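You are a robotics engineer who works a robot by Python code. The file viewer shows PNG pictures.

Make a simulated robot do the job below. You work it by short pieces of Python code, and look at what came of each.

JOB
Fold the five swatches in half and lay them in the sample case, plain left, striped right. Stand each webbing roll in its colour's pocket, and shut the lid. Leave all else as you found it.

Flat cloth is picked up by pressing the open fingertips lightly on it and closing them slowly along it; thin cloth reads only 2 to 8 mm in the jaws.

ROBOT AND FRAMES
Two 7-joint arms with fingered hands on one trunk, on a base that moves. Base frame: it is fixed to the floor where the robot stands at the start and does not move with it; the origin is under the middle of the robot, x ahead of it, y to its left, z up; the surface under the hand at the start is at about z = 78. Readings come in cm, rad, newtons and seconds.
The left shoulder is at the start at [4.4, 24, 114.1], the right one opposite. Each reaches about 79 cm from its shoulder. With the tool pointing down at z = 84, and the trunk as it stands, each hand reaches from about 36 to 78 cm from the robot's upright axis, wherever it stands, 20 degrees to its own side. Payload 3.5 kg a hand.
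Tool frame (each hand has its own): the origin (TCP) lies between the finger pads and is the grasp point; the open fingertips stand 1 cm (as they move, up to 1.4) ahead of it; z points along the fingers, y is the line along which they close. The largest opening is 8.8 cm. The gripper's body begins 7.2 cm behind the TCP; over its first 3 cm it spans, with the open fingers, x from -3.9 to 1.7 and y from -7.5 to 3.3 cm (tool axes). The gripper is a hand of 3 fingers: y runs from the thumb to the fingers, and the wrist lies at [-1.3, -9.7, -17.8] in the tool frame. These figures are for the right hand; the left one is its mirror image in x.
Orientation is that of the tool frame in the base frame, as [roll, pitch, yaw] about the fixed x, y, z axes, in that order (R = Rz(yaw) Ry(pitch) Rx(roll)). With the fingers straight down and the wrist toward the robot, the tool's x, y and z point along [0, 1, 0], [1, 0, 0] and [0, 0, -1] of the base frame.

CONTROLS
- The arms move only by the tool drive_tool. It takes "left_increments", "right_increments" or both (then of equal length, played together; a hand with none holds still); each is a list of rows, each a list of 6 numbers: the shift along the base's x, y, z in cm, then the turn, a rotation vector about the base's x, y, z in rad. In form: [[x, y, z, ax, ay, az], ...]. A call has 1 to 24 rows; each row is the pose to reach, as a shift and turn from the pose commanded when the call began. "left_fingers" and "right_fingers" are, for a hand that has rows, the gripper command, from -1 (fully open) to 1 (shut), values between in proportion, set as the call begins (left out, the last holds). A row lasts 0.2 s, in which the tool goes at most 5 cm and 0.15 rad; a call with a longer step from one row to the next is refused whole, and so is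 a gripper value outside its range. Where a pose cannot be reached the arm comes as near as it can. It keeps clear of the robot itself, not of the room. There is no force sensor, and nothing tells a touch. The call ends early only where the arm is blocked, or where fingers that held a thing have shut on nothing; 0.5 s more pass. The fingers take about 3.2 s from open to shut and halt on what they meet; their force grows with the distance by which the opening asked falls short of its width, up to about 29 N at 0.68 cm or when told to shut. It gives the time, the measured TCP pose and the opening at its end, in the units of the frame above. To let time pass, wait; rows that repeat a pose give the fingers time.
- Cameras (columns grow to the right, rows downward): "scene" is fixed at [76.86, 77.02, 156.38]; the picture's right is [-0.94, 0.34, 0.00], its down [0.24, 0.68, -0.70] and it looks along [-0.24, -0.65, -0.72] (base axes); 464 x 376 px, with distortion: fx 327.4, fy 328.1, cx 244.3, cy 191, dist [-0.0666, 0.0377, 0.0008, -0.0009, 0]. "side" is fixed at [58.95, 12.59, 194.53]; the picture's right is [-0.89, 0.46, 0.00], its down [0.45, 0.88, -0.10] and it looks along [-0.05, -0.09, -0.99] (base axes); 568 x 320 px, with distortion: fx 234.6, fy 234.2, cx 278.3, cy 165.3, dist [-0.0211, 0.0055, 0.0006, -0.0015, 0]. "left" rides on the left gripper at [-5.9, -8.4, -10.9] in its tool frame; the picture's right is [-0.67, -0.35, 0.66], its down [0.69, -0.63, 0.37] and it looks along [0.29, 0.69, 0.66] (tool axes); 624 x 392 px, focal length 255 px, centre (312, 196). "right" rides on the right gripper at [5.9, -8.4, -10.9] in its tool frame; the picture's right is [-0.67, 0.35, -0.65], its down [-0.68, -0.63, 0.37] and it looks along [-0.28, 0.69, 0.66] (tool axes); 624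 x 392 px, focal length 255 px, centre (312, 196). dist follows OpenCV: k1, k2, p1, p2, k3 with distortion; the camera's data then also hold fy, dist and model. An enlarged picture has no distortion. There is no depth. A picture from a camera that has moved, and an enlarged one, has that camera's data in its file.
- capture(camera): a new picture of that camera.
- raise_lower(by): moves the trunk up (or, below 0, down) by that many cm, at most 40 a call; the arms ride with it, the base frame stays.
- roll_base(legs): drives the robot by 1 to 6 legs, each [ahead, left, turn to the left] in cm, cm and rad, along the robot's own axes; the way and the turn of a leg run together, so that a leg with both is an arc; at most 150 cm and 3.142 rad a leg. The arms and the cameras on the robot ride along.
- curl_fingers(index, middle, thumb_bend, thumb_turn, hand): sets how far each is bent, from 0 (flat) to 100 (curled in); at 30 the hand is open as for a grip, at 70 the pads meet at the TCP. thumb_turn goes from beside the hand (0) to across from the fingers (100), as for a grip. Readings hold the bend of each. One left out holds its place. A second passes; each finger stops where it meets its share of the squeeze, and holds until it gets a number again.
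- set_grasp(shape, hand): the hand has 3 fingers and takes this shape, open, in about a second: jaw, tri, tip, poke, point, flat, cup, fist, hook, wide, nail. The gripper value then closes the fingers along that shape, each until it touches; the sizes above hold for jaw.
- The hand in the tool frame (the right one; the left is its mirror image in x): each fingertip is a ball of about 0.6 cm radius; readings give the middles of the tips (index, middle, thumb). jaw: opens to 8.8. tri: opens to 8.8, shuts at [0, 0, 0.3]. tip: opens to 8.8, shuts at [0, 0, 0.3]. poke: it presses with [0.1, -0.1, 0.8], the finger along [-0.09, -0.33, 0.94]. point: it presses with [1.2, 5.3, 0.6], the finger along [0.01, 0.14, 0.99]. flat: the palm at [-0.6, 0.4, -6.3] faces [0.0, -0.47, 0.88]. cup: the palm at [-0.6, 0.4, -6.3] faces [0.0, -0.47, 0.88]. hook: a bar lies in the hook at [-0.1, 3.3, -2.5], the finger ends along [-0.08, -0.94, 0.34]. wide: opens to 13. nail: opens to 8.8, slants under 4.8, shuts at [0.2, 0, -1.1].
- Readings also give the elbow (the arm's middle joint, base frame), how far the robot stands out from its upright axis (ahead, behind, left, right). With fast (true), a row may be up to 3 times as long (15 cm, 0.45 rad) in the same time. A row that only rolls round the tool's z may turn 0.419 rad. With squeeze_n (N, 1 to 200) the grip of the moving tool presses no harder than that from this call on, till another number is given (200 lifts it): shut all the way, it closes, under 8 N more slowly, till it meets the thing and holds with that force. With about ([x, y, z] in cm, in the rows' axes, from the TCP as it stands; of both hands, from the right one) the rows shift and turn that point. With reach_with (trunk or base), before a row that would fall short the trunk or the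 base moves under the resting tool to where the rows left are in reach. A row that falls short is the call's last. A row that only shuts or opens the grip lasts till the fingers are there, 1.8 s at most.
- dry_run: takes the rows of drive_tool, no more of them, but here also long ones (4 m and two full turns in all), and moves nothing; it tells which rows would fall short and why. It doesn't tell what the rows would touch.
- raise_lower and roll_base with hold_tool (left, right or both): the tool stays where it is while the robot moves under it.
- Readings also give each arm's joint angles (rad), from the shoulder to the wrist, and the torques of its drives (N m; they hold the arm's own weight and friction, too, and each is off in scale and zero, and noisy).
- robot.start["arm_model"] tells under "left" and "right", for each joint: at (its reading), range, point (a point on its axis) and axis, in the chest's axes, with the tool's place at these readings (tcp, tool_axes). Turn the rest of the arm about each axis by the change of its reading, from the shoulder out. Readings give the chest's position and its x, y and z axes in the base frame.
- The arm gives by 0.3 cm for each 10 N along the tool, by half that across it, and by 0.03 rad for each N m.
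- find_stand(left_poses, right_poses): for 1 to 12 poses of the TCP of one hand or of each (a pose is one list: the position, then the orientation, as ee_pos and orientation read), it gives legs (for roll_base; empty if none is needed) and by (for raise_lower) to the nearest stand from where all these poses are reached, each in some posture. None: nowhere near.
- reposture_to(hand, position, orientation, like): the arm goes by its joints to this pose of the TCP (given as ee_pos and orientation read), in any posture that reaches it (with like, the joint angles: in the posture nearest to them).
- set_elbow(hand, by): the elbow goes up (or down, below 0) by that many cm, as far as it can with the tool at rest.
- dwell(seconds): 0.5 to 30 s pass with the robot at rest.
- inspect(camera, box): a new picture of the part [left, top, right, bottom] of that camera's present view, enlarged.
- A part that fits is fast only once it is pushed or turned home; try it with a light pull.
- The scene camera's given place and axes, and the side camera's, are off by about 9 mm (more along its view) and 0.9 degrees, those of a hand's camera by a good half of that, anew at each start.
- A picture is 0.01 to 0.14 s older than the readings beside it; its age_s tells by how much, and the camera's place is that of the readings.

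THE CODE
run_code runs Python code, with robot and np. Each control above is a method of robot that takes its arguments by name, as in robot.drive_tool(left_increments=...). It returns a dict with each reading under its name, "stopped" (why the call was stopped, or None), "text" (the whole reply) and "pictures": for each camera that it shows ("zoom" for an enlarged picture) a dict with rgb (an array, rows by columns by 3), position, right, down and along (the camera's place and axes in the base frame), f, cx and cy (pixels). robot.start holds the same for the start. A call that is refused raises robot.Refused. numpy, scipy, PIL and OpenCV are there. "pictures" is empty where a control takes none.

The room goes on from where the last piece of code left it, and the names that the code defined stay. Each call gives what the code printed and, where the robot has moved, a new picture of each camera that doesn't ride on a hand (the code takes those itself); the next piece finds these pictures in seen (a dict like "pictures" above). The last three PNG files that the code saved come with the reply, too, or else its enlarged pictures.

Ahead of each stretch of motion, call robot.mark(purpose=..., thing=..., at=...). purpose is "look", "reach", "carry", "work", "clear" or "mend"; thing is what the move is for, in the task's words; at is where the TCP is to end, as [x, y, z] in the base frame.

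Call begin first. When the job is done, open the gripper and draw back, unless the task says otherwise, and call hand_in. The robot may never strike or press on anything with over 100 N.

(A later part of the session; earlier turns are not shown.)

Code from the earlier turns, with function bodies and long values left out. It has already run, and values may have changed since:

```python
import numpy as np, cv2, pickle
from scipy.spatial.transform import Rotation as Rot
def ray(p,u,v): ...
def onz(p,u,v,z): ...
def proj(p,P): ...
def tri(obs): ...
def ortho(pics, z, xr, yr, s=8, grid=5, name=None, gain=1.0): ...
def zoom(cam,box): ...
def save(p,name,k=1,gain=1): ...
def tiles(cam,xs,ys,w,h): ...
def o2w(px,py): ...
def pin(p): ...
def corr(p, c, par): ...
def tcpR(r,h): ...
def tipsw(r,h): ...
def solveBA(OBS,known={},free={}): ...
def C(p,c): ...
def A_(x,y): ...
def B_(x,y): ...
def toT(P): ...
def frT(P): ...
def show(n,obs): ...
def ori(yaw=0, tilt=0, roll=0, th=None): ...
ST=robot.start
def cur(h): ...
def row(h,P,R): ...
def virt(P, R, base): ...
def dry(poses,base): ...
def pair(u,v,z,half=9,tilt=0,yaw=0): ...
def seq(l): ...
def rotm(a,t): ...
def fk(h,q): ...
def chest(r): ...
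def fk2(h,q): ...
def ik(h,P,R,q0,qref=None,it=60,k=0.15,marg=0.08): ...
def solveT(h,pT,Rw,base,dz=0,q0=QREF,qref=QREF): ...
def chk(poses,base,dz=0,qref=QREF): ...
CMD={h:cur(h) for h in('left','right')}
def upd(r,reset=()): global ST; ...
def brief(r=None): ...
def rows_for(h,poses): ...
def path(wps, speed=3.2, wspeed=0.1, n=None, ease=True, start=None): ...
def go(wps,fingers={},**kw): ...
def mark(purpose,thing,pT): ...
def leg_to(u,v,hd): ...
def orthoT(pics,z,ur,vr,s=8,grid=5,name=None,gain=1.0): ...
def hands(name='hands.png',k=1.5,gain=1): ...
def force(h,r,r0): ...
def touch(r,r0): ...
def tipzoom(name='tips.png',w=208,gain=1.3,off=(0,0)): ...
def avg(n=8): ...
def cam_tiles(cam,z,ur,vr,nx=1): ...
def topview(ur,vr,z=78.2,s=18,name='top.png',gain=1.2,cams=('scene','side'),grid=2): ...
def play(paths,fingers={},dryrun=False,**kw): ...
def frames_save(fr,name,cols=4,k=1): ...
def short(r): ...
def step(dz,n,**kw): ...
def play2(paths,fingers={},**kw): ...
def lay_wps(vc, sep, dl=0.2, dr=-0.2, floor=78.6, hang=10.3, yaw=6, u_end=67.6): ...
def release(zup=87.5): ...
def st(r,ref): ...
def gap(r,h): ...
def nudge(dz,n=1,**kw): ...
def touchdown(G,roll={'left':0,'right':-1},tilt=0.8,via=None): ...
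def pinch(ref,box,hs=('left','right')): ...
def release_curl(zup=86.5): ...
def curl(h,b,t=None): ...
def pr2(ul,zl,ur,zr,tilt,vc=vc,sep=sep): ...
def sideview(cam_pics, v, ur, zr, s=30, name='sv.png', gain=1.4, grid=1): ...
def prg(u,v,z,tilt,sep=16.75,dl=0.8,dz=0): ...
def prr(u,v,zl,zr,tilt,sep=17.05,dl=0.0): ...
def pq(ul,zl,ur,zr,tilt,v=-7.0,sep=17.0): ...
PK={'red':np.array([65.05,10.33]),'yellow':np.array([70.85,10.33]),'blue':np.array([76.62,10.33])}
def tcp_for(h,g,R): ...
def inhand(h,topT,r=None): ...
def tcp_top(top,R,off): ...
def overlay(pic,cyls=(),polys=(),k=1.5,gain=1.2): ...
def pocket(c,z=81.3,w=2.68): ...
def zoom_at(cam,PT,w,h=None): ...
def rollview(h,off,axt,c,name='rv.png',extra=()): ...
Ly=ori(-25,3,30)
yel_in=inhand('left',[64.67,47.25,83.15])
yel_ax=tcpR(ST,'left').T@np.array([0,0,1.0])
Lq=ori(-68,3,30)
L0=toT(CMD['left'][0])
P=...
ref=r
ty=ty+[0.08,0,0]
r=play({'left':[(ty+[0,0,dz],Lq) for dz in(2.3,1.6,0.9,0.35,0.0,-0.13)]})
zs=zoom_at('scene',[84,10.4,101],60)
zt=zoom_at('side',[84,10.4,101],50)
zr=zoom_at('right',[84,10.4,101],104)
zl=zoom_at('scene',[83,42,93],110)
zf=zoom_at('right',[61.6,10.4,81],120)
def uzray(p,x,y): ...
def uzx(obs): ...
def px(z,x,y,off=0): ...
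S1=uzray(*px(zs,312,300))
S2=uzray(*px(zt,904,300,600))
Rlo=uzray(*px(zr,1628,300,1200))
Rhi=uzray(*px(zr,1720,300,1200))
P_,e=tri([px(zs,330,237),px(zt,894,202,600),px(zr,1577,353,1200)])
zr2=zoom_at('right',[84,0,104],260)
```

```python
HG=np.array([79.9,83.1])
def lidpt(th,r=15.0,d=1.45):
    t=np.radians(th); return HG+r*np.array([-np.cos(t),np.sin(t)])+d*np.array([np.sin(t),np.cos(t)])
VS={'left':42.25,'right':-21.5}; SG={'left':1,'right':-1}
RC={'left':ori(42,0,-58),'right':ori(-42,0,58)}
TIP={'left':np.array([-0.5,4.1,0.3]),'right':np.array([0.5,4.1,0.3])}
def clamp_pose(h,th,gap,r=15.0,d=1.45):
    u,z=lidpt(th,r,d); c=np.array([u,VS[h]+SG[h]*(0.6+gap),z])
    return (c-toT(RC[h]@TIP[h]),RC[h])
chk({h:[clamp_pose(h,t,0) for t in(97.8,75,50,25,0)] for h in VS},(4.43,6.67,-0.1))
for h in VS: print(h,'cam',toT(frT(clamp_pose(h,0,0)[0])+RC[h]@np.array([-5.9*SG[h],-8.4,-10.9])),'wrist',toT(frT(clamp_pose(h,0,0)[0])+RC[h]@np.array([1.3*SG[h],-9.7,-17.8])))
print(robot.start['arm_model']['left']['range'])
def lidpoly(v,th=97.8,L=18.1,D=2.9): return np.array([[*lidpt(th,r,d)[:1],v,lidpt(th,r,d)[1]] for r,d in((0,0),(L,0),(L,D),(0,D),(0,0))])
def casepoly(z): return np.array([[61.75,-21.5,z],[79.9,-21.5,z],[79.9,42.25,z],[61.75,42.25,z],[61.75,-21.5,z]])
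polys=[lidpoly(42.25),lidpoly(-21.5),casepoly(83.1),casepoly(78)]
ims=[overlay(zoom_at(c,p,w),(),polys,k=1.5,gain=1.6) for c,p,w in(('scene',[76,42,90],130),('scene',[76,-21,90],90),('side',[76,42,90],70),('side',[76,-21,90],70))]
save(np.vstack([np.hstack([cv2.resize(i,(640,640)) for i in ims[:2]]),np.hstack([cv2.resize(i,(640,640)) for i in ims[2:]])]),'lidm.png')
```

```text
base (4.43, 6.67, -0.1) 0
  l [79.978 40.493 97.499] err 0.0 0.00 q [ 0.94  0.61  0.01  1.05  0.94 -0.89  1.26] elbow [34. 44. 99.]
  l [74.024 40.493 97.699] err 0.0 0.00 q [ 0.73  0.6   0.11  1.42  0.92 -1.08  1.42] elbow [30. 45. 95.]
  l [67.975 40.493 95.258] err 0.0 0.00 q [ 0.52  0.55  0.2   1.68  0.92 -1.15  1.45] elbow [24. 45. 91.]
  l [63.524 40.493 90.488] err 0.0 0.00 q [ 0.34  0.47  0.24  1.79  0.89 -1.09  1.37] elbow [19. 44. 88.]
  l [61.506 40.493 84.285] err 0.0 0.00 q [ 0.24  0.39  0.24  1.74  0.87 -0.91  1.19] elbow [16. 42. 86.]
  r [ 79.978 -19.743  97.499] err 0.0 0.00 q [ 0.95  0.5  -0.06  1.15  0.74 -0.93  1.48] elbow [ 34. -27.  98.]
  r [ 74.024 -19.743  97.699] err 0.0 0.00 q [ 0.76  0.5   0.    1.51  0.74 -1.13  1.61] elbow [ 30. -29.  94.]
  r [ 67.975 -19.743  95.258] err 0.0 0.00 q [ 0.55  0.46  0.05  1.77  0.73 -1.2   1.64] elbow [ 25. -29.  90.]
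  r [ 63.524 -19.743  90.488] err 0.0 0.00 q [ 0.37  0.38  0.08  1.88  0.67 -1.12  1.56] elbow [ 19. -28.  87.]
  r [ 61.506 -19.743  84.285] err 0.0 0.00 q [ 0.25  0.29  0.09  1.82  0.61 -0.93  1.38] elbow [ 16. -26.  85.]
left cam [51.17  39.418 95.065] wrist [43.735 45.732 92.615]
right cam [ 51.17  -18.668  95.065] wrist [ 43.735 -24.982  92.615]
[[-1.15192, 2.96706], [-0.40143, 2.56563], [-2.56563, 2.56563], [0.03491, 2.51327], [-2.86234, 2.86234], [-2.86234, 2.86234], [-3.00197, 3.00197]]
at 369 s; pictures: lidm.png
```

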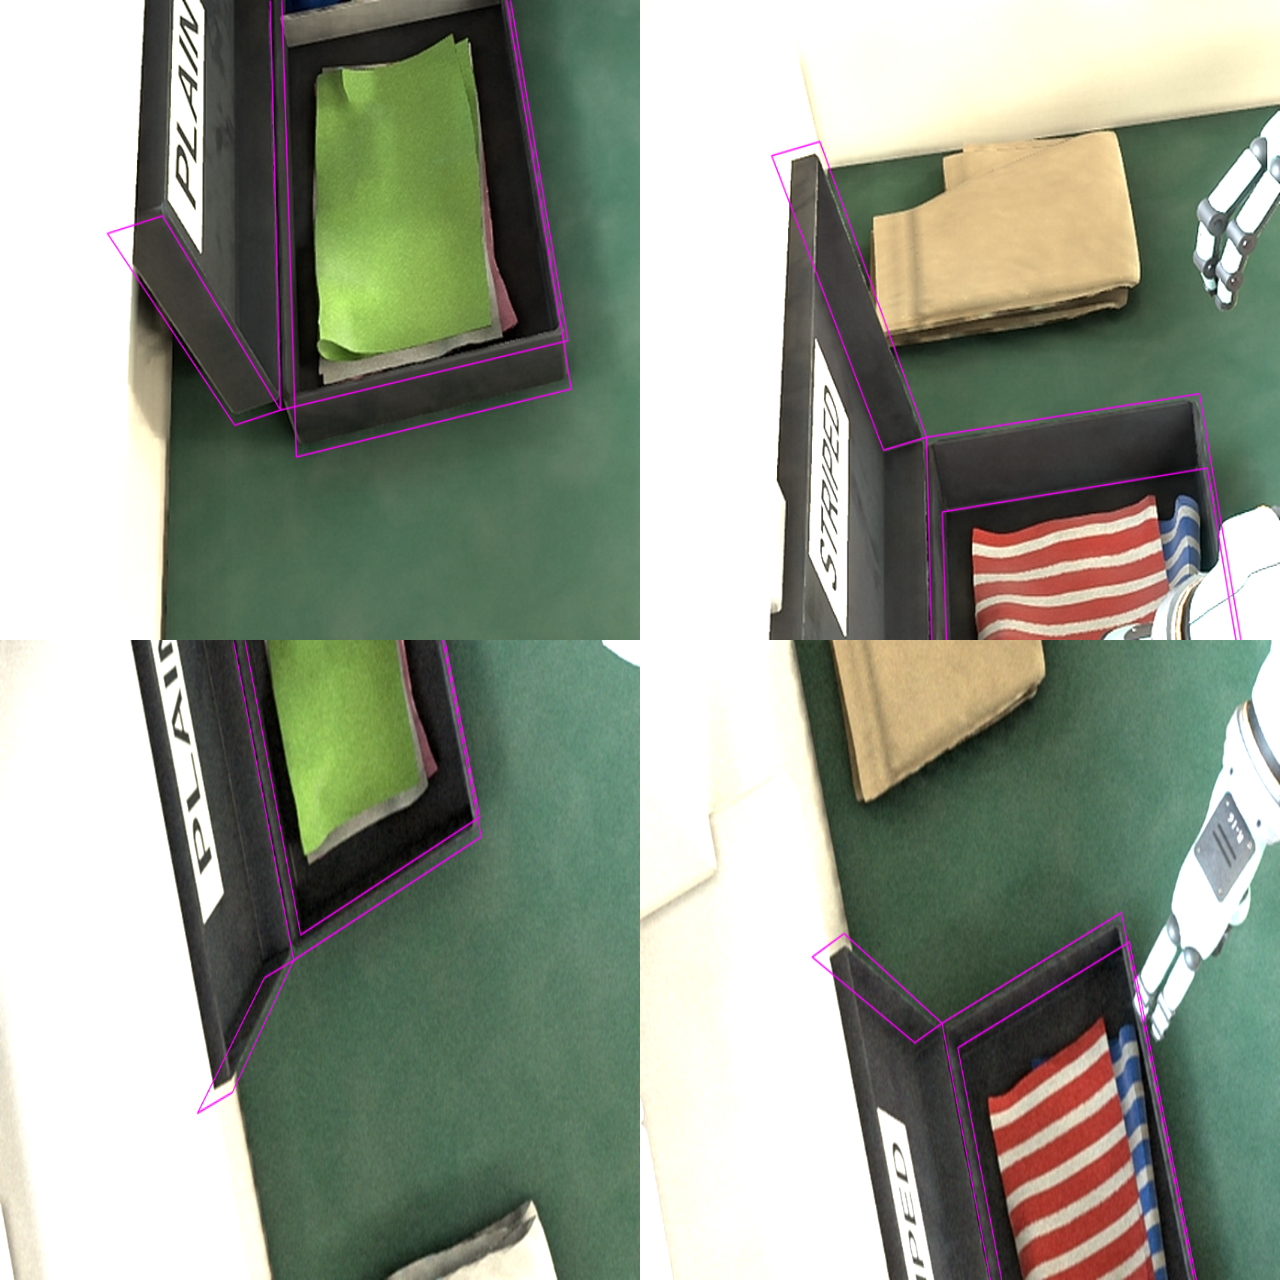

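```python
VS={'left':41.8,'right':-21.1}; HG=np.array([79.85,83.1])
from scipy.spatial.transform import Slerp
def sl(Ra,Rb,f): return Slerp([0,1],Rot.from_matrix([Ra,Rb]))(f).as_matrix()
L0=toT(CMD['left'][0]); R0=toT(CMD['right'][0]); RR0=CMD['right'][1]
eL=clamp_pose('left',97.8,1.3); eR=clamp_pose('right',97.8,1.3)
rel=[(L0+[0,0,dz],Lq) for dz in(0.1,0.15,0.3,1.1,2.8,4.8)]
wl=[([70,14,92.5],sl(Lq,RC['left'],0.15)),([69.5,27,95.5],sl(Lq,RC['left'],0.5)),([71.5,39.5,97.2],sl(Lq,RC['left'],0.82)),(eL[0]+[-3.5,1.0,0],sl(Lq,RC['left'],0.97)),eL]
wr=[([58.5,-13.5,95.3],sl(RR0,RC['right'],0.15)),([64,-18,96.2],sl(RR0,RC['right'],0.5)),([71.5,-21.5,97.2],sl(RR0,RC['right'],0.82)),(eR[0]+[-3.5,-1.0,0],sl(RR0,RC['right'],0.97)),eR]
P2=path({'left':wl,'right':wr},speed=3.4,wspeed=0.14,n=24,start={'left':(rel[-1][0],Lq),'right':(R0,RR0)})
for h in P2:
    print(h,'max step',np.max(np.linalg.norm(np.diff([a[0] for a in P2[h]],axis=0),axis=1)).round(2),'max rot',max(Rot.from_matrix(b[1]@a[1].T).magnitude() for a,b in zip(P2[h],P2[h][1:])).round(3))
    print(np.round([(p+toT(R@np.array([0.9*SG[h],4.2,0.4]))) for p,R in P2[h][::2]],1).tolist())
print(play({'left':rel[-1:]+P2['left'][1:],'right':P2['right']},dryrun=True)['text'][:300])
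```

```text
Traceback (most recent call last):
  File "code140", line 11, in <module>
    print(h,'max step',np.max(np.linalg.norm(np.diff([a[0] for a in P2[h]],axis=0),axis=1)).round(2),'max rot',max(Rot.from_matrix(b[1]@a[1].T).magnitude() for a,b in zip(P2[h],P2[h][1:])).round(3))
                                                                                                               ^^^^^^^^^^^^^^^^^^^^^^^^^^^^^^^^^^^^^^^^^^^^^^^^^^^^^^^^^^^^^^^^^^^^^^^^^^^^^^^^^^^
AttributeError: 'float' object has no attribute 'round'
at 369 s; pictures: none, as the robot has not moved
```

```python
for h in P2:
    print(h,'max step',round(float(np.max(np.linalg.norm(np.diff([a[0] for a in P2[h]],axis=0),axis=1))),2),'max rot',round(max(Rot.from_matrix(b[1]@a[1].T).magnitude() for a,b in zip(P2[h],P2[h][1:])),3))
    print(np.round([(p+toT(R@np.array([0.9*SG[h],4.2,0.4]))) for p,R in P2[h][1::2]],1).tolist())
print(play({'left':rel[-1:]+P2['left'][1:],'right':P2['right']},dryrun=True)['text'][:400])
```

```text
left max step 2.39 max rot 0.138
[[72.9, 7.3, 89.6], [73.0, 9.2, 91.9], [73.2, 12.8, 94.1], [73.4, 17.5, 95.4], [73.6, 22.6, 96.2], [73.6, 27.7, 96.8], [74.0, 33.1, 97.2], [74.6, 38.4, 97.4], [75.5, 42.3, 97.2], [78.7, 45.0, 96.8], [81.7, 44.8, 96.6], [83.0, 44.3, 96.5]]
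right max step 1.75 max rot 0.087
[[61.2, -11.5, 96.3], [61.9, -12.5, 96.5], [63.2, -14.1, 96.6], [64.7, -16.1, 96.8], [66.4, -18.0, 96.9], [68.3, -19.8, 96.9], [70.4, -21.7, 97.0], [72.8, -23.3, 97.0], [75.5, -24.2, 96.9], [78.6, -24.5, 96.7], [81.7, -24.0, 96.6], [83.0, -23.6, 96.5]]
every row is in reach
left fingertips at the last pose, as now bent (base frame): [[86.6, 31.8, 97.9], [86.1, 32.4, 96.6], [82.2, 29.2, 97.4]]
right fingertips at the last pose, as now bent (base frame): [[79.5, -32.8, 97.7], [78.9, -33.2, 96.5], [74.6, -27.6, 97.4]]
at 369 s; pictures: scene, side
```

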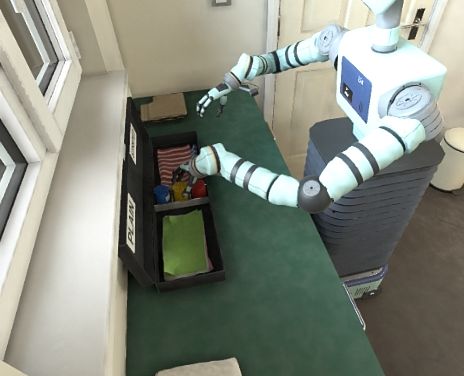

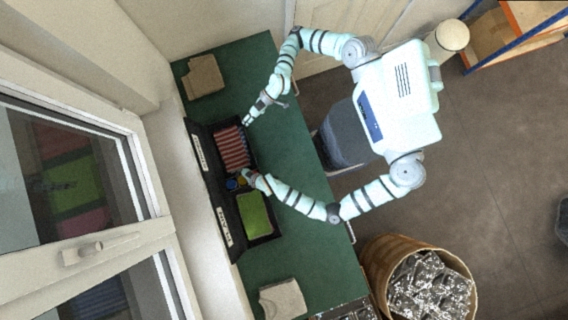

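```python
mark('clear','yellow webbing roll',rel[-1][0])
r=play2({'left':rel},{'left':-0.45})
mark('reach','lid of the sample case',eL[0])
r=play2(P2,{'left':-0.6,'right':-0.08},squeeze_n=14); ref=r; brief()
for h in CMD: print(h,ST[h+'_bend'],np.round([toT(p) for p in tipsw(ST,h)],2).tolist())
polys=[lidpoly(VS['left'],L=17.8),lidpoly(VS['right'],L=17.8)]
ims=[overlay(zoom_at(c,p,w),(),polys,k=1.5,gain=1.3) for c,p,w in(('scene',[83,42,97],90),('scene',[83,-21,97],60),('left',[83,42,97],200),('right',[83,-21,97],200))]
save(np.vstack([np.hstack([cv2.resize(i,(640,640)) for i in ims[:2]]),np.hstack([cv2.resize(i,(640,640)) for i in ims[2:]])]),'lidm.png')
topview((59,83),(-24,45),z=80,s=14,gain=1.4,cams=('side',),name='all1.png',grid=5); topview((59,83),(-24,45),z=80,s=14,gain=1.4,cams=('scene',),name='all2.png',grid=5)
```

```text
t 376.8 stopped None base [5.22, 6.07, -0.126] T [4.43  6.669] chest z 114.2
  l T [79.873 41.178 97.65 ] dev [-0.055 -0.164  0.151] rdev [0.007 0.004 0.   ] w 7.23 elb [ 34.  46. 101.]
    q [0.92, 0.733, -0.166, 1.098, 1.019, -0.833, 1.365] tips [[-0.49, 4.06, 0.47], [0.92, 4.16, 0.46], [0.05, -4.18, 0.3]]
  r T [ 79.923 -20.791  97.5  ] dev [-0.005 -0.148  0.001] rdev [-0.002 -0.001 -0.004] w 7.18 elb [ 34. -28.  98.]
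    q [0.913, 0.543, -0.075, 1.213, 0.764, -0.949, 1.515] tips [[0.45, 4.06, 0.47], [-0.86, 4.02, 0.37], [0.01, -4.25, 0.32]]
left [38.0, 38.0, 38.0, 98.0] [[83.33, 43.4, 97.82], [82.89, 44.04, 96.63], [76.92, 38.21, 97.44]]
right [38.0, 38.0, 38.0, 98.0] [[83.36, -23.05, 97.64], [82.8, -23.6, 96.58], [76.96, -17.73, 97.33]]
at 377 s; pictures: scene, side, lidm.png, all1.png, all2.png
```

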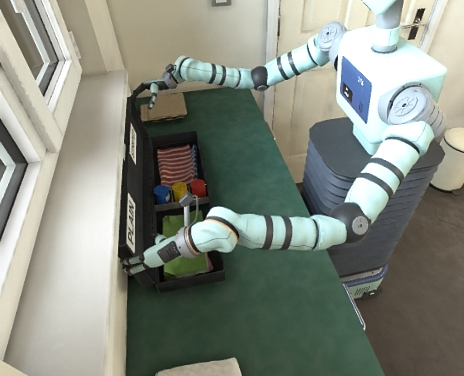

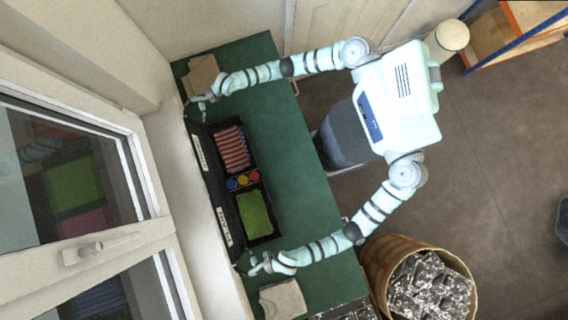

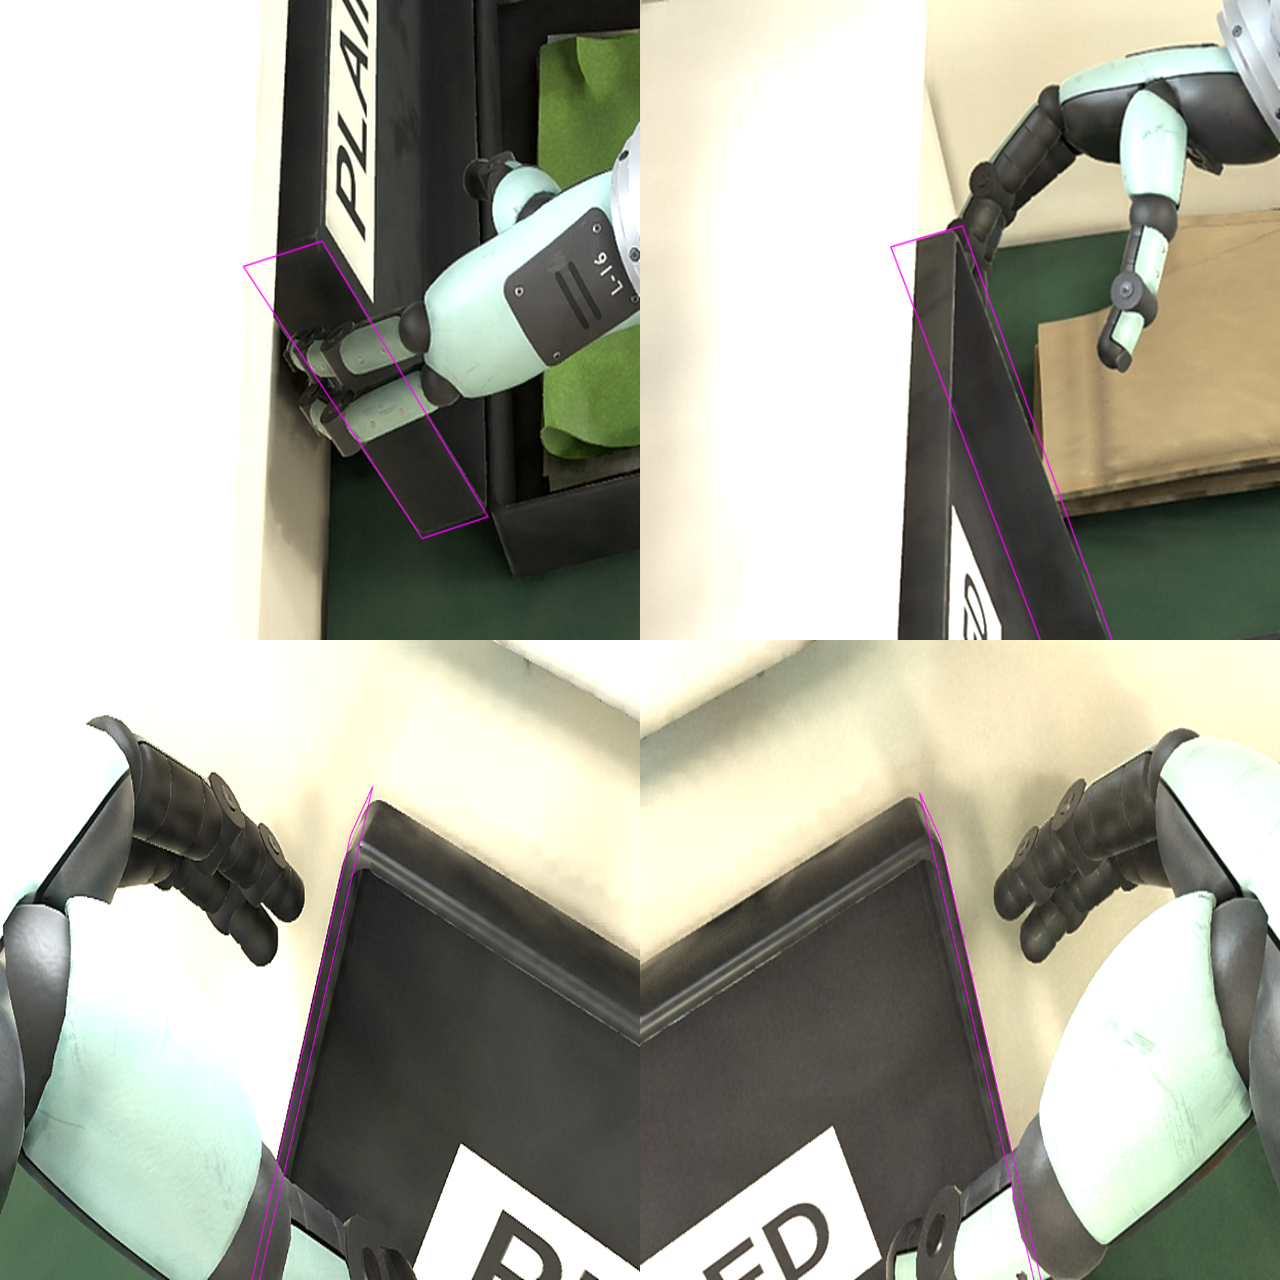

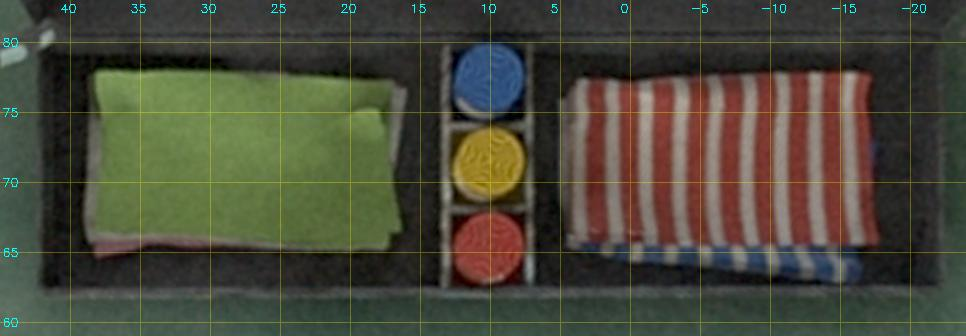

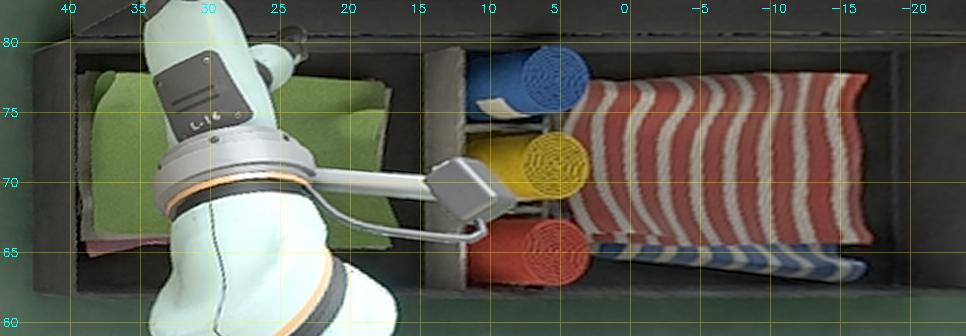

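```python
mark('work','lid of the sample case',clamp_pose('left',0,0)[0])
off={'left':-1.0-0.15,'right':1.35+0.15}
P={h:[(toT(CMD[h][0])+[0,off[h]*k,0],CMD[h][1]) for k in(0.4,0.75,0.92,1.0)] for h in off}
r=play2(P); brief()
for h in CMD: print(h,ST[h+'_bend'],np.round(force(h,r,ref),1),np.round([toT(p) for p in tipsw(ST,h)],2).tolist())
ims=[overlay(zoom_at(c,p,w),(),[],k=1.5,gain=1.3) for c,p,w in(('left',[83,42,97],120),('right',[83,-21,97],120))]
save(np.hstack([cv2.resize(i,(640,640)) for i in ims]),'lidm.png')
```

```text
t 377.8 stopped None base [5.22, 6.07, -0.126] T [4.43  6.669] chest z 114.2
  l T [79.883 40.041 97.62 ] dev [-0.044 -0.152  0.121] rdev [ 0.007  0.004 -0.001] w 7.23 elb [ 34.  46. 100.]
    q [0.918, 0.716, -0.169, 1.122, 0.981, -0.843, 1.407] tips [[-0.49, 4.06, 0.47], [0.92, 4.16, 0.46], [0.05, -4.18, 0.3]]
  r T [ 79.908 -19.301  97.51 ] dev [-0.019 -0.159  0.011] rdev [-0.003 -0.002 -0.003] w 7.18 elb [ 34. -28.  98.]
    q [0.916, 0.515, -0.08, 1.232, 0.723, -0.967, 1.552] tips [[0.45, 4.06, 0.47], [-0.86, 4.02, 0.37], [0.01, -4.25, 0.32]]
left [37.0, 38.0, 38.0, 98.0] [ 0.1  0.2 -0. ] [[83.34, 42.26, 97.79], [82.91, 42.9, 96.6], [76.93, 37.08, 97.41]]
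right [38.0, 38.0, 38.0, 98.0] [-2.1 -1.7  0.3] [[83.34, -21.56, 97.66], [82.79, -22.11, 96.6], [76.95, -16.24, 97.33]]
at 378 s; pictures: scene, side, lidm.png
```

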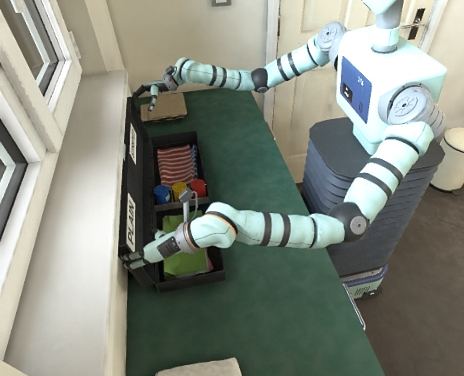

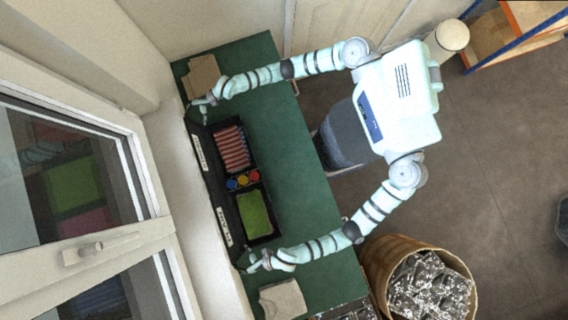

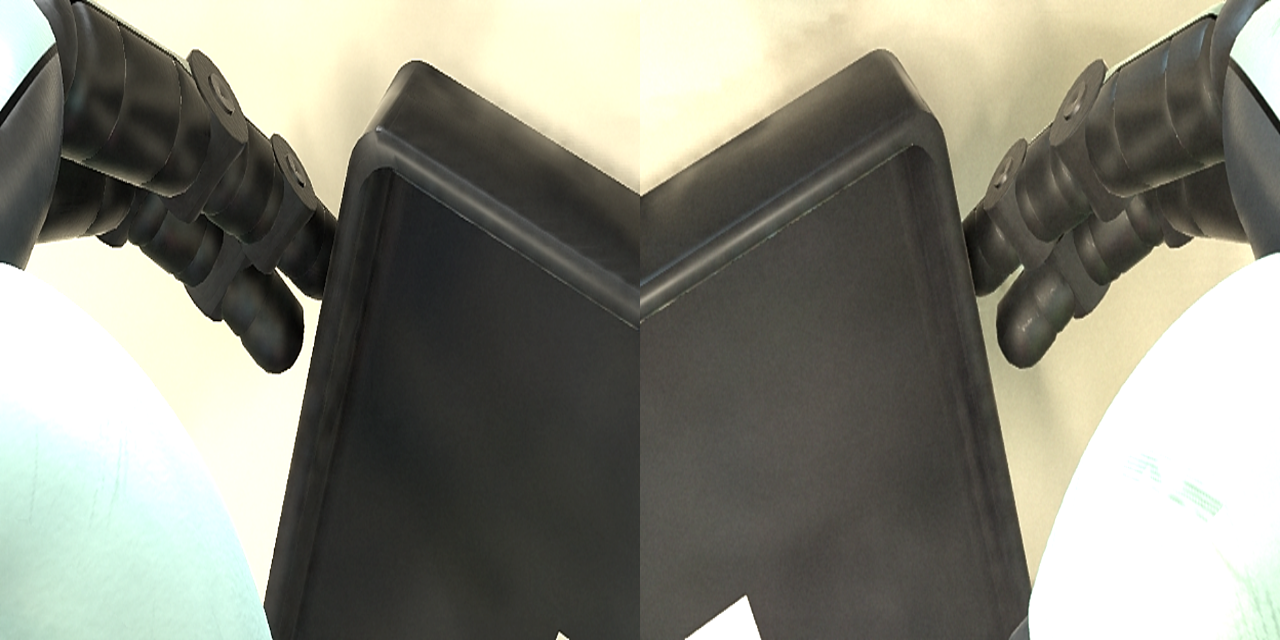

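```python
P={h:[(toT(CMD[h][0])+[0,-SG[h]*d*k,0],CMD[h][1]) for k in(0.6,1.0)] for h,d in(('left',0.35),('right',0.28))}
r=play2(P); brief()
for h in CMD: print(h,ST[h+'_bend'],np.round(force(h,r,ref),1),np.round([toT(p) for p in tipsw(ST,h)],2).tolist())
```

```text
t 378.7 stopped None base [5.22, 6.08, -0.126] T [4.428 6.679] chest z 114.19
  l T [79.85  39.744 97.6  ] dev [-0.078 -0.098  0.101] rdev [0.006 0.005 0.002] w 7.07 elb [ 34.  46. 100.]
    q [0.916, 0.712, -0.169, 1.133, 0.965, -0.85, 1.426] tips [[-0.52, 4.32, 0.36], [0.84, 4.05, 0.33], [0.05, -4.18, 0.3]]
  r T [ 79.941 -19.075  97.5  ] dev [ 0.013 -0.213  0.001] rdev [-0.004  0.001 -0.007] w 7.11 elb [ 35. -28.  98.]
    q [0.916, 0.51, -0.082, 1.232, 0.714, -0.97, 1.56] tips [[0.5, 4.24, 0.23], [-0.86, 4.02, 0.37], [0.01, -4.25, 0.32]]
left [37.0, 38.0, 38.0, 98.0] [-0.3  2.6 -0.2] [[83.44, 42.21, 97.85], [82.74, 42.59, 96.72], [76.9, 36.77, 97.4]]
right [37.0, 38.0, 38.0, 98.0] [-2.6 -3.4  0. ] [[83.38, -21.59, 97.81], [82.81, -21.89, 96.58], [76.99, -16.01, 97.33]]
at 379 s; pictures: scene, side
```

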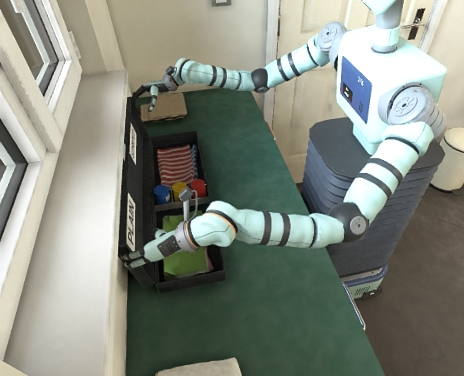

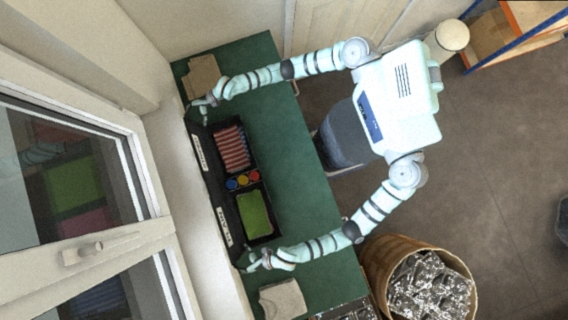

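```python
P={h:[(toT(CMD[h][0])+[0,-SG[h]*0.45*k,0],CMD[h][1]) for k in(0.6,1.0)] for h in SG}
r=play2(P)
for h in CMD: print(h,ST[h+'_bend'],np.round(force(h,r,ref),1),np.round([toT(p) for p in tipsw(ST,h)],2).tolist())
C0={h:toT(CMD[h][0]).copy() for h in SG}
cm={h:np.mean([toT(p) for p in tipsw(ST,h)[:2]],0)[[0,2]] for h in SG}
def arc(h,th,th0=97.8):
    a=np.radians(th0-th); d=cm[h]-HG
    n=np.array([d[0]*np.cos(a)-d[1]*np.sin(a),d[0]*np.sin(a)+d[1]*np.cos(a)])+HG
    s=n-cm[h]; return (C0[h]+[s[0],0,s[1]],RC[h])
print(cm,[arc('left',t)[0] for t in(80,45,0)])
def arcrows(ths): return {h:[arc(h,t) for t in ths] for h in SG}
r=play2(arcrows([96.5,94,90.5,87,84,82.5])); brief()
for h in CMD: print(h,ST[h+'_bend'],np.round(force(h,r,ref),1),np.round([toT(p) for p in tipsw(ST,h)],2).tolist())
def lidlook(th,name='lidm.png'):
    polys=[lidpoly(41.7,th,L=17.8,D=2.8),lidpoly(-21.05,th,L=17.8,D=2.8)]; u,z=lidpt(th,12)
    ims=[overlay(zoom_at(c,p,w),(),polys,k=1.5,gain=1.4) for c,p,w in(('scene',[u,42,z],130),('left',[u,42,z],260),('right',[u,-21,z],260))]
    save(np.hstack([cv2.resize(i,(600,600)) for i in ims]),name)
lidlook(82.5)
```

```text
left [36.0, 38.0, 37.0, 98.0] [-2.1  6.8  0.3] [[83.39, 42.21, 97.78], [82.67, 42.41, 96.73], [76.88, 36.54, 97.4]]
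right [36.0, 38.0, 38.0, 98.0] [-3.6 -8.3  0. ] [[83.44, -21.44, 97.84], [82.7, -21.64, 96.59], [76.91, -15.72, 97.34]]
{'left': array([83.029, 97.255]), 'right': array([83.073, 97.215])} [array([75.449, 39.393, 97.793]), array([67.396, 39.393, 94.434]), array([62.294, 39.393, 84.572])]
t 381.3 stopped None base [5.22, 6.07, -0.126] T [4.43  6.669] chest z 114.2
  l T [76.01  39.669 97.99 ] dev [-0.07   0.277  0.154] rdev [0.009 0.003 0.014] w 7.03 elb [31. 48. 98.]
    q [0.778, 0.747, -0.12, 1.381, 0.918, -0.955, 1.585] tips [[-0.56, 4.16, 0.29], [0.84, 4.05, 0.33], [0.05, -4.18, 0.3]]
  r T [ 76.078 -18.972  97.89 ] dev [-0.011 -0.56   0.04 ] rdev [-0.004  0.001 -0.02 ] w 7.07 elb [ 32. -29.  95.]
    q [0.798, 0.51, -0.044, 1.468, 0.7, -1.108, 1.667] tips [[0.51, 4.24, 0.35], [-0.86, 4.02, 0.37], [0.01, -4.25, 0.32]]
left [38.0, 38.0, 37.0, 98.0] [6.9 9.6 0.5] [[79.43, 42.09, 98.32], [78.87, 42.55, 97.12], [73.1, 36.66, 97.77]]
right [38.0, 38.0, 38.0, 98.0] [  1.9 -11.3   0.4] [[79.56, -21.46, 98.14], [78.91, -21.83, 96.97], [73.17, -15.86, 97.72]]
at 381 s; pictures: scene, side, lidm.png
```

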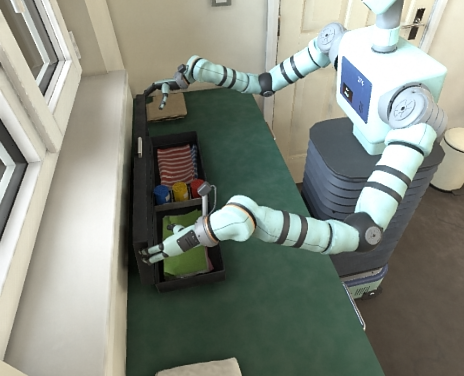

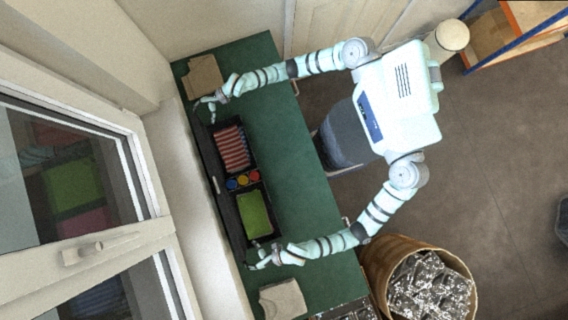

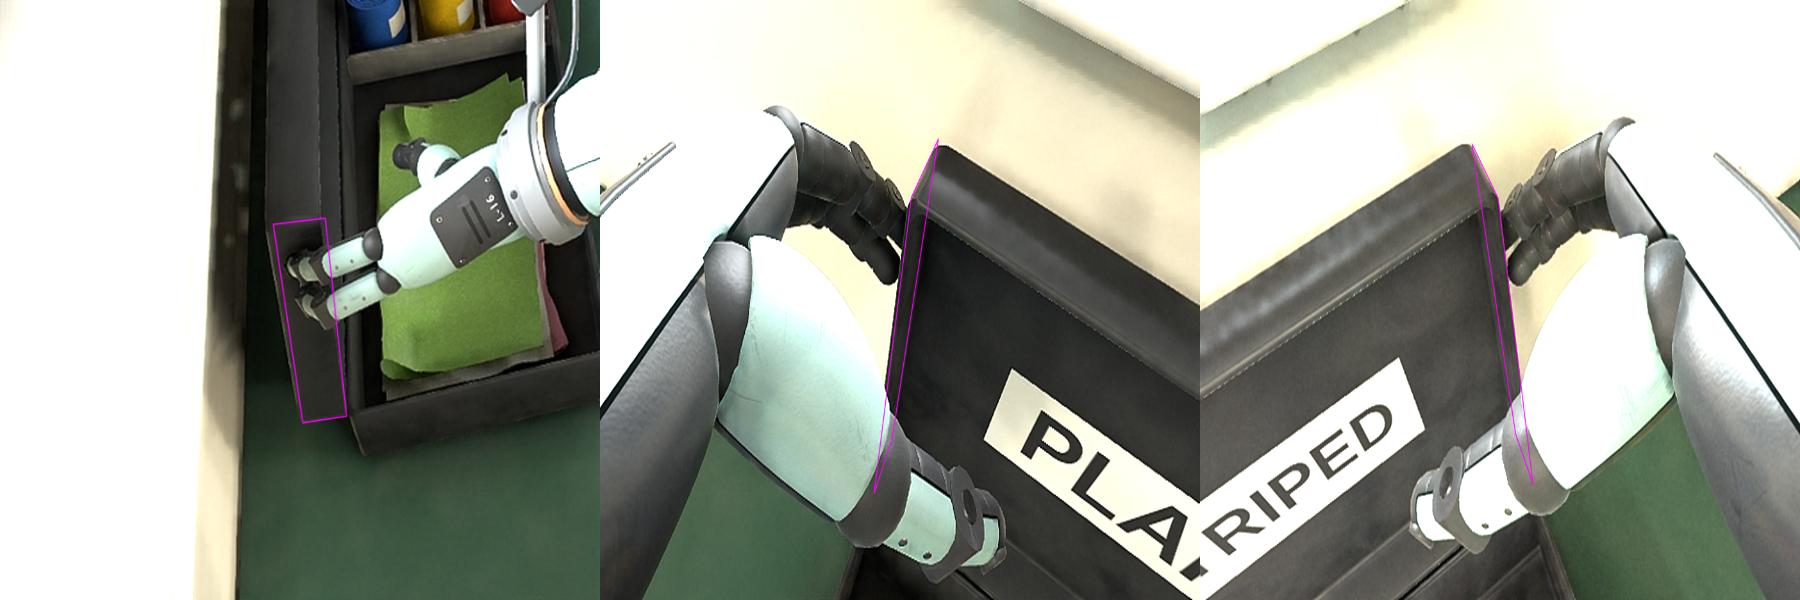

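```python
r=play2(arcrows([80.5,76.5,71.5,66,60.5,55,49.5,44,38.5,33.5,29.5,27])); brief()
for h in CMD: print(h,ST[h+'_bend'],np.round(force(h,r,ref),1),np.round([toT(p) for p in tipsw(ST,h)],2).tolist())
lidlook(27)
sideview(zoom_at('scene',[72,42,87],150),41.7,(56,86),(76,98),s=28,name='sv.png',gain=1.5)
```

```text
t 384.2 stopped None base [5.22, 6.07, -0.126] T [4.43  6.669] chest z 114.25
  l T [64.096 39.767 91.41 ] dev [-0.331  0.375  0.409] rdev [ 0.011 -0.002  0.021] w 7.15 elb [19. 50. 92.]
    q [0.326, 0.75, -0.017, 1.82, 0.78, -0.925, 1.716] tips [[-0.4, 4.07, 0.48], [0.84, 4.05, 0.33], [0.05, -4.18, 0.3]]
  r T [ 64.242 -19.086  91.25 ] dev [-0.193 -0.673  0.18 ] rdev [-0.004 -0.003 -0.022] w 7.1 elb [ 21. -30.  88.]
    q [0.379, 0.48, -0.019, 1.901, 0.607, -1.114, 1.742] tips [[0.48, 3.95, 0.3], [-0.86, 4.02, 0.37], [0.01, -4.25, 0.32]]
left [38.0, 38.0, 37.0, 98.0] [10.4 11.6  3.3] [[67.49, 42.1, 91.53], [66.94, 42.67, 90.56], [61.21, 36.74, 91.17]]
right [39.0, 38.0, 38.0, 98.0] [  6.2 -14.    2.4] [[67.47, -21.42, 91.52], [67.07, -21.95, 90.35], [61.34, -15.97, 91.07]]
at 384 s; pictures: scene, side, lidm.png, sv.png
```

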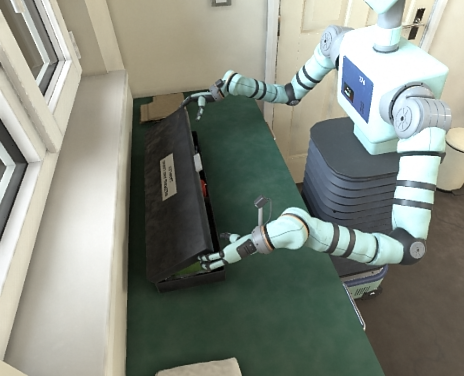

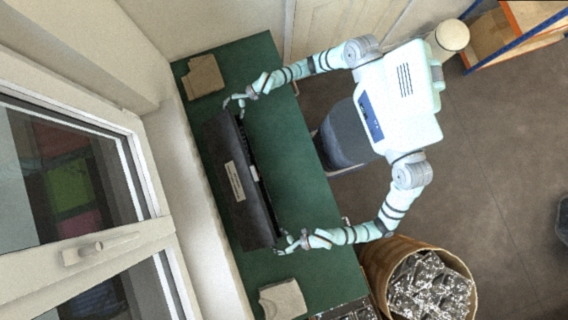

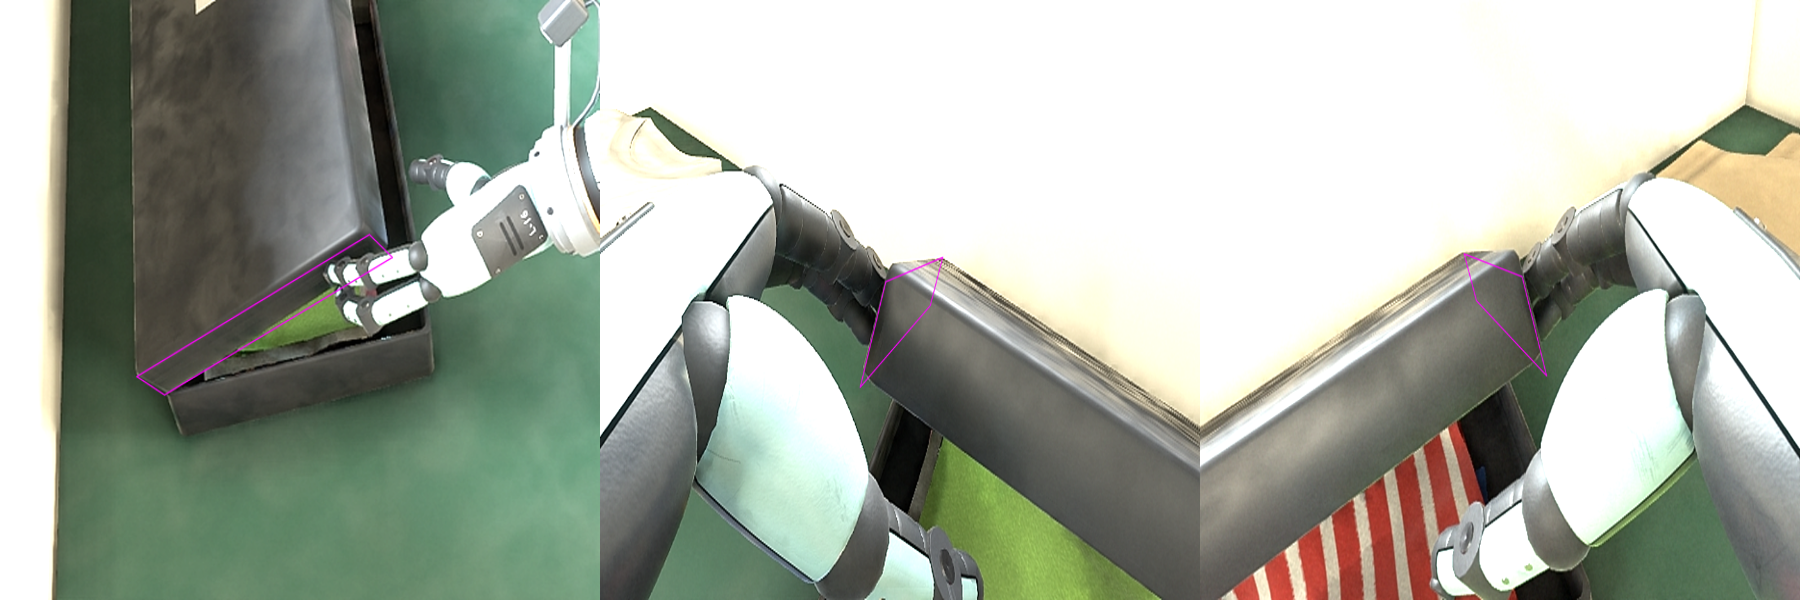

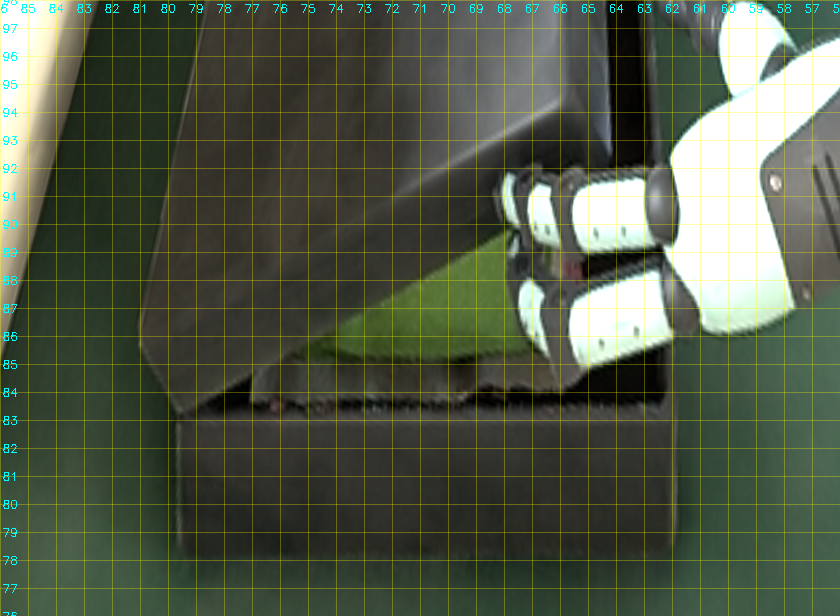

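```python
ref2=ST
r=play2(arcrows([25,21.5,17,12.5,8,4,1,-1.2,-2.4])); brief()
for h in CMD: print(h,ST[h+'_bend'],np.round(force(h,r,ref2),1),np.round([toT(p) for p in tipsw(ST,h)],2).tolist())
lidlook(0)
sideview(zoom_at('scene',[71,42,83],110),41.7,(57,83),(76,90),s=40,name='sv.png',gain=1.7)
```

```text
t 386.5 stopped None base [5.22, 6.07, -0.126] T [4.43  6.669] chest z 114.25
  l T [61.935 39.72  84.3  ] dev [-0.32   0.327  0.334] rdev [ 0.013 -0.     0.019] w 7.02 elb [16. 49. 90.]
    q [0.213, 0.667, -0.045, 1.752, 0.665, -0.721, 1.599] tips [[-0.65, 4.12, 0.33], [0.84, 4.05, 0.33], [0.05, -4.18, 0.3]]
  r T [ 61.967 -19.107  84.25 ] dev [-0.275 -0.695  0.193] rdev [-0.004 -0.004 -0.024] w 7.06 elb [ 17. -29.  87.]
    q [0.244, 0.422, -0.054, 1.836, 0.478, -0.878, 1.644] tips [[0.6, 4.07, 0.25], [-0.86, 4.02, 0.37], [0.01, -4.25, 0.32]]
left [38.0, 38.0, 37.0, 98.0] [-1.7 -2.2  1.2] [[65.37, 42.07, 84.71], [64.78, 42.62, 83.45], [59.04, 36.7, 84.06]]
right [39.0, 38.0, 38.0, 98.0] [1.1 0.9 1.3] [[65.29, -21.52, 84.65], [64.79, -21.97, 83.35], [59.07, -15.99, 84.07]]
at 386 s; pictures: scene, side, lidm.png, sv.png
```

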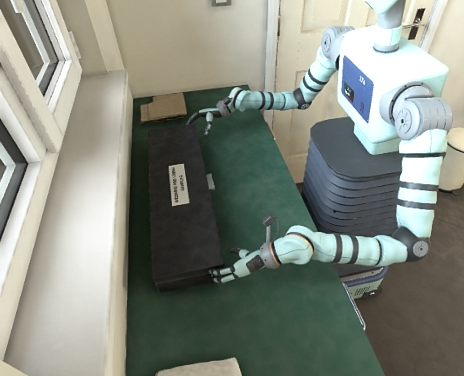

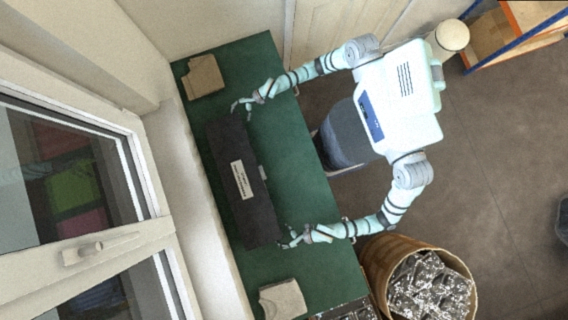

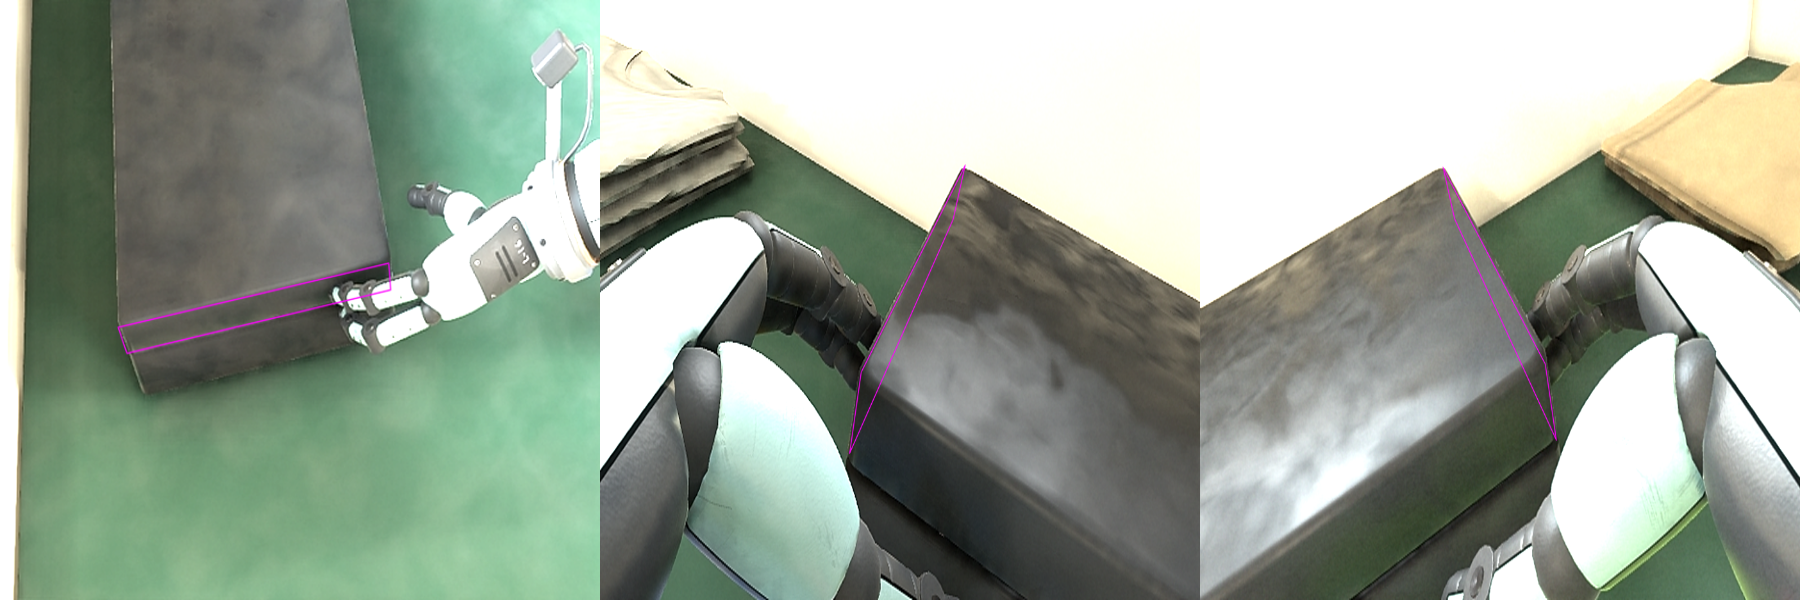

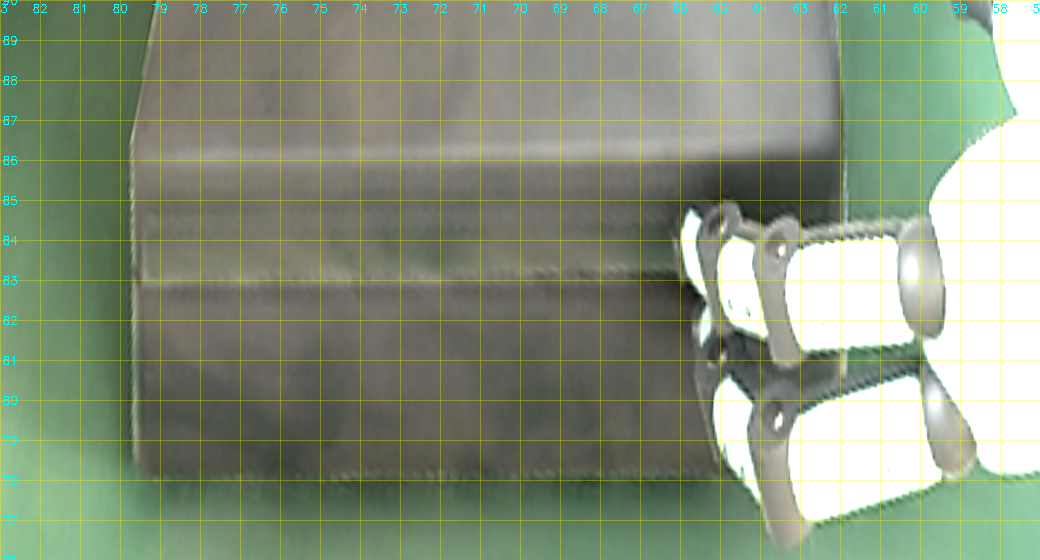

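```python
ref3=ST
r=play2(arcrows([-3.4,-4.2,-4.6])); brief()
for h in CMD: print(h,ST[h+'_bend'],np.round(force(h,r,ref3),1),np.round([toT(p) for p in tipsw(ST,h)],2).tolist())
lidlook(0)
sideview(zoom_at('scene',[71,42,83],100),41.7,(57,83),(76,90),s=40,name='sv.png',gain=1.7)
```

```text
t 387.6 stopped None base [5.22, 6.07, -0.126] T [4.43  6.669] chest z 114.25
  l T [61.926 39.638 83.82 ] dev [-0.316  0.245  0.411] rdev [ 0.011 -0.004  0.018] w 7.15 elb [16. 49. 90.]
    q [0.211, 0.658, -0.051, 1.74, 0.656, -0.702, 1.588] tips [[-0.66, 4.35, 0.34], [0.84, 4.05, 0.33], [0.05, -4.18, 0.3]]
  r T [ 61.941 -19.06   83.81 ] dev [-0.286 -0.648  0.308] rdev [-0.007 -0.008 -0.022] w 7.21 elb [ 16. -29.  86.]
    q [0.239, 0.419, -0.058, 1.824, 0.466, -0.853, 1.634] tips [[0.6, 4.21, 0.3], [-0.86, 4.02, 0.37], [0.01, -4.25, 0.32]]
left [37.0, 38.0, 37.0, 98.0] [ 3.3 -0.6  1.2] [[65.54, 42.13, 84.24], [64.78, 42.53, 82.98], [59.03, 36.62, 83.57]]
right [37.0, 38.0, 38.0, 98.0] [0.6 0.4 3.8] [[65.4, -21.53, 84.2], [64.78, -21.93, 82.93], [59.04, -15.95, 83.6]]
at 388 s; pictures: scene, side, lidm.png, sv.png
```

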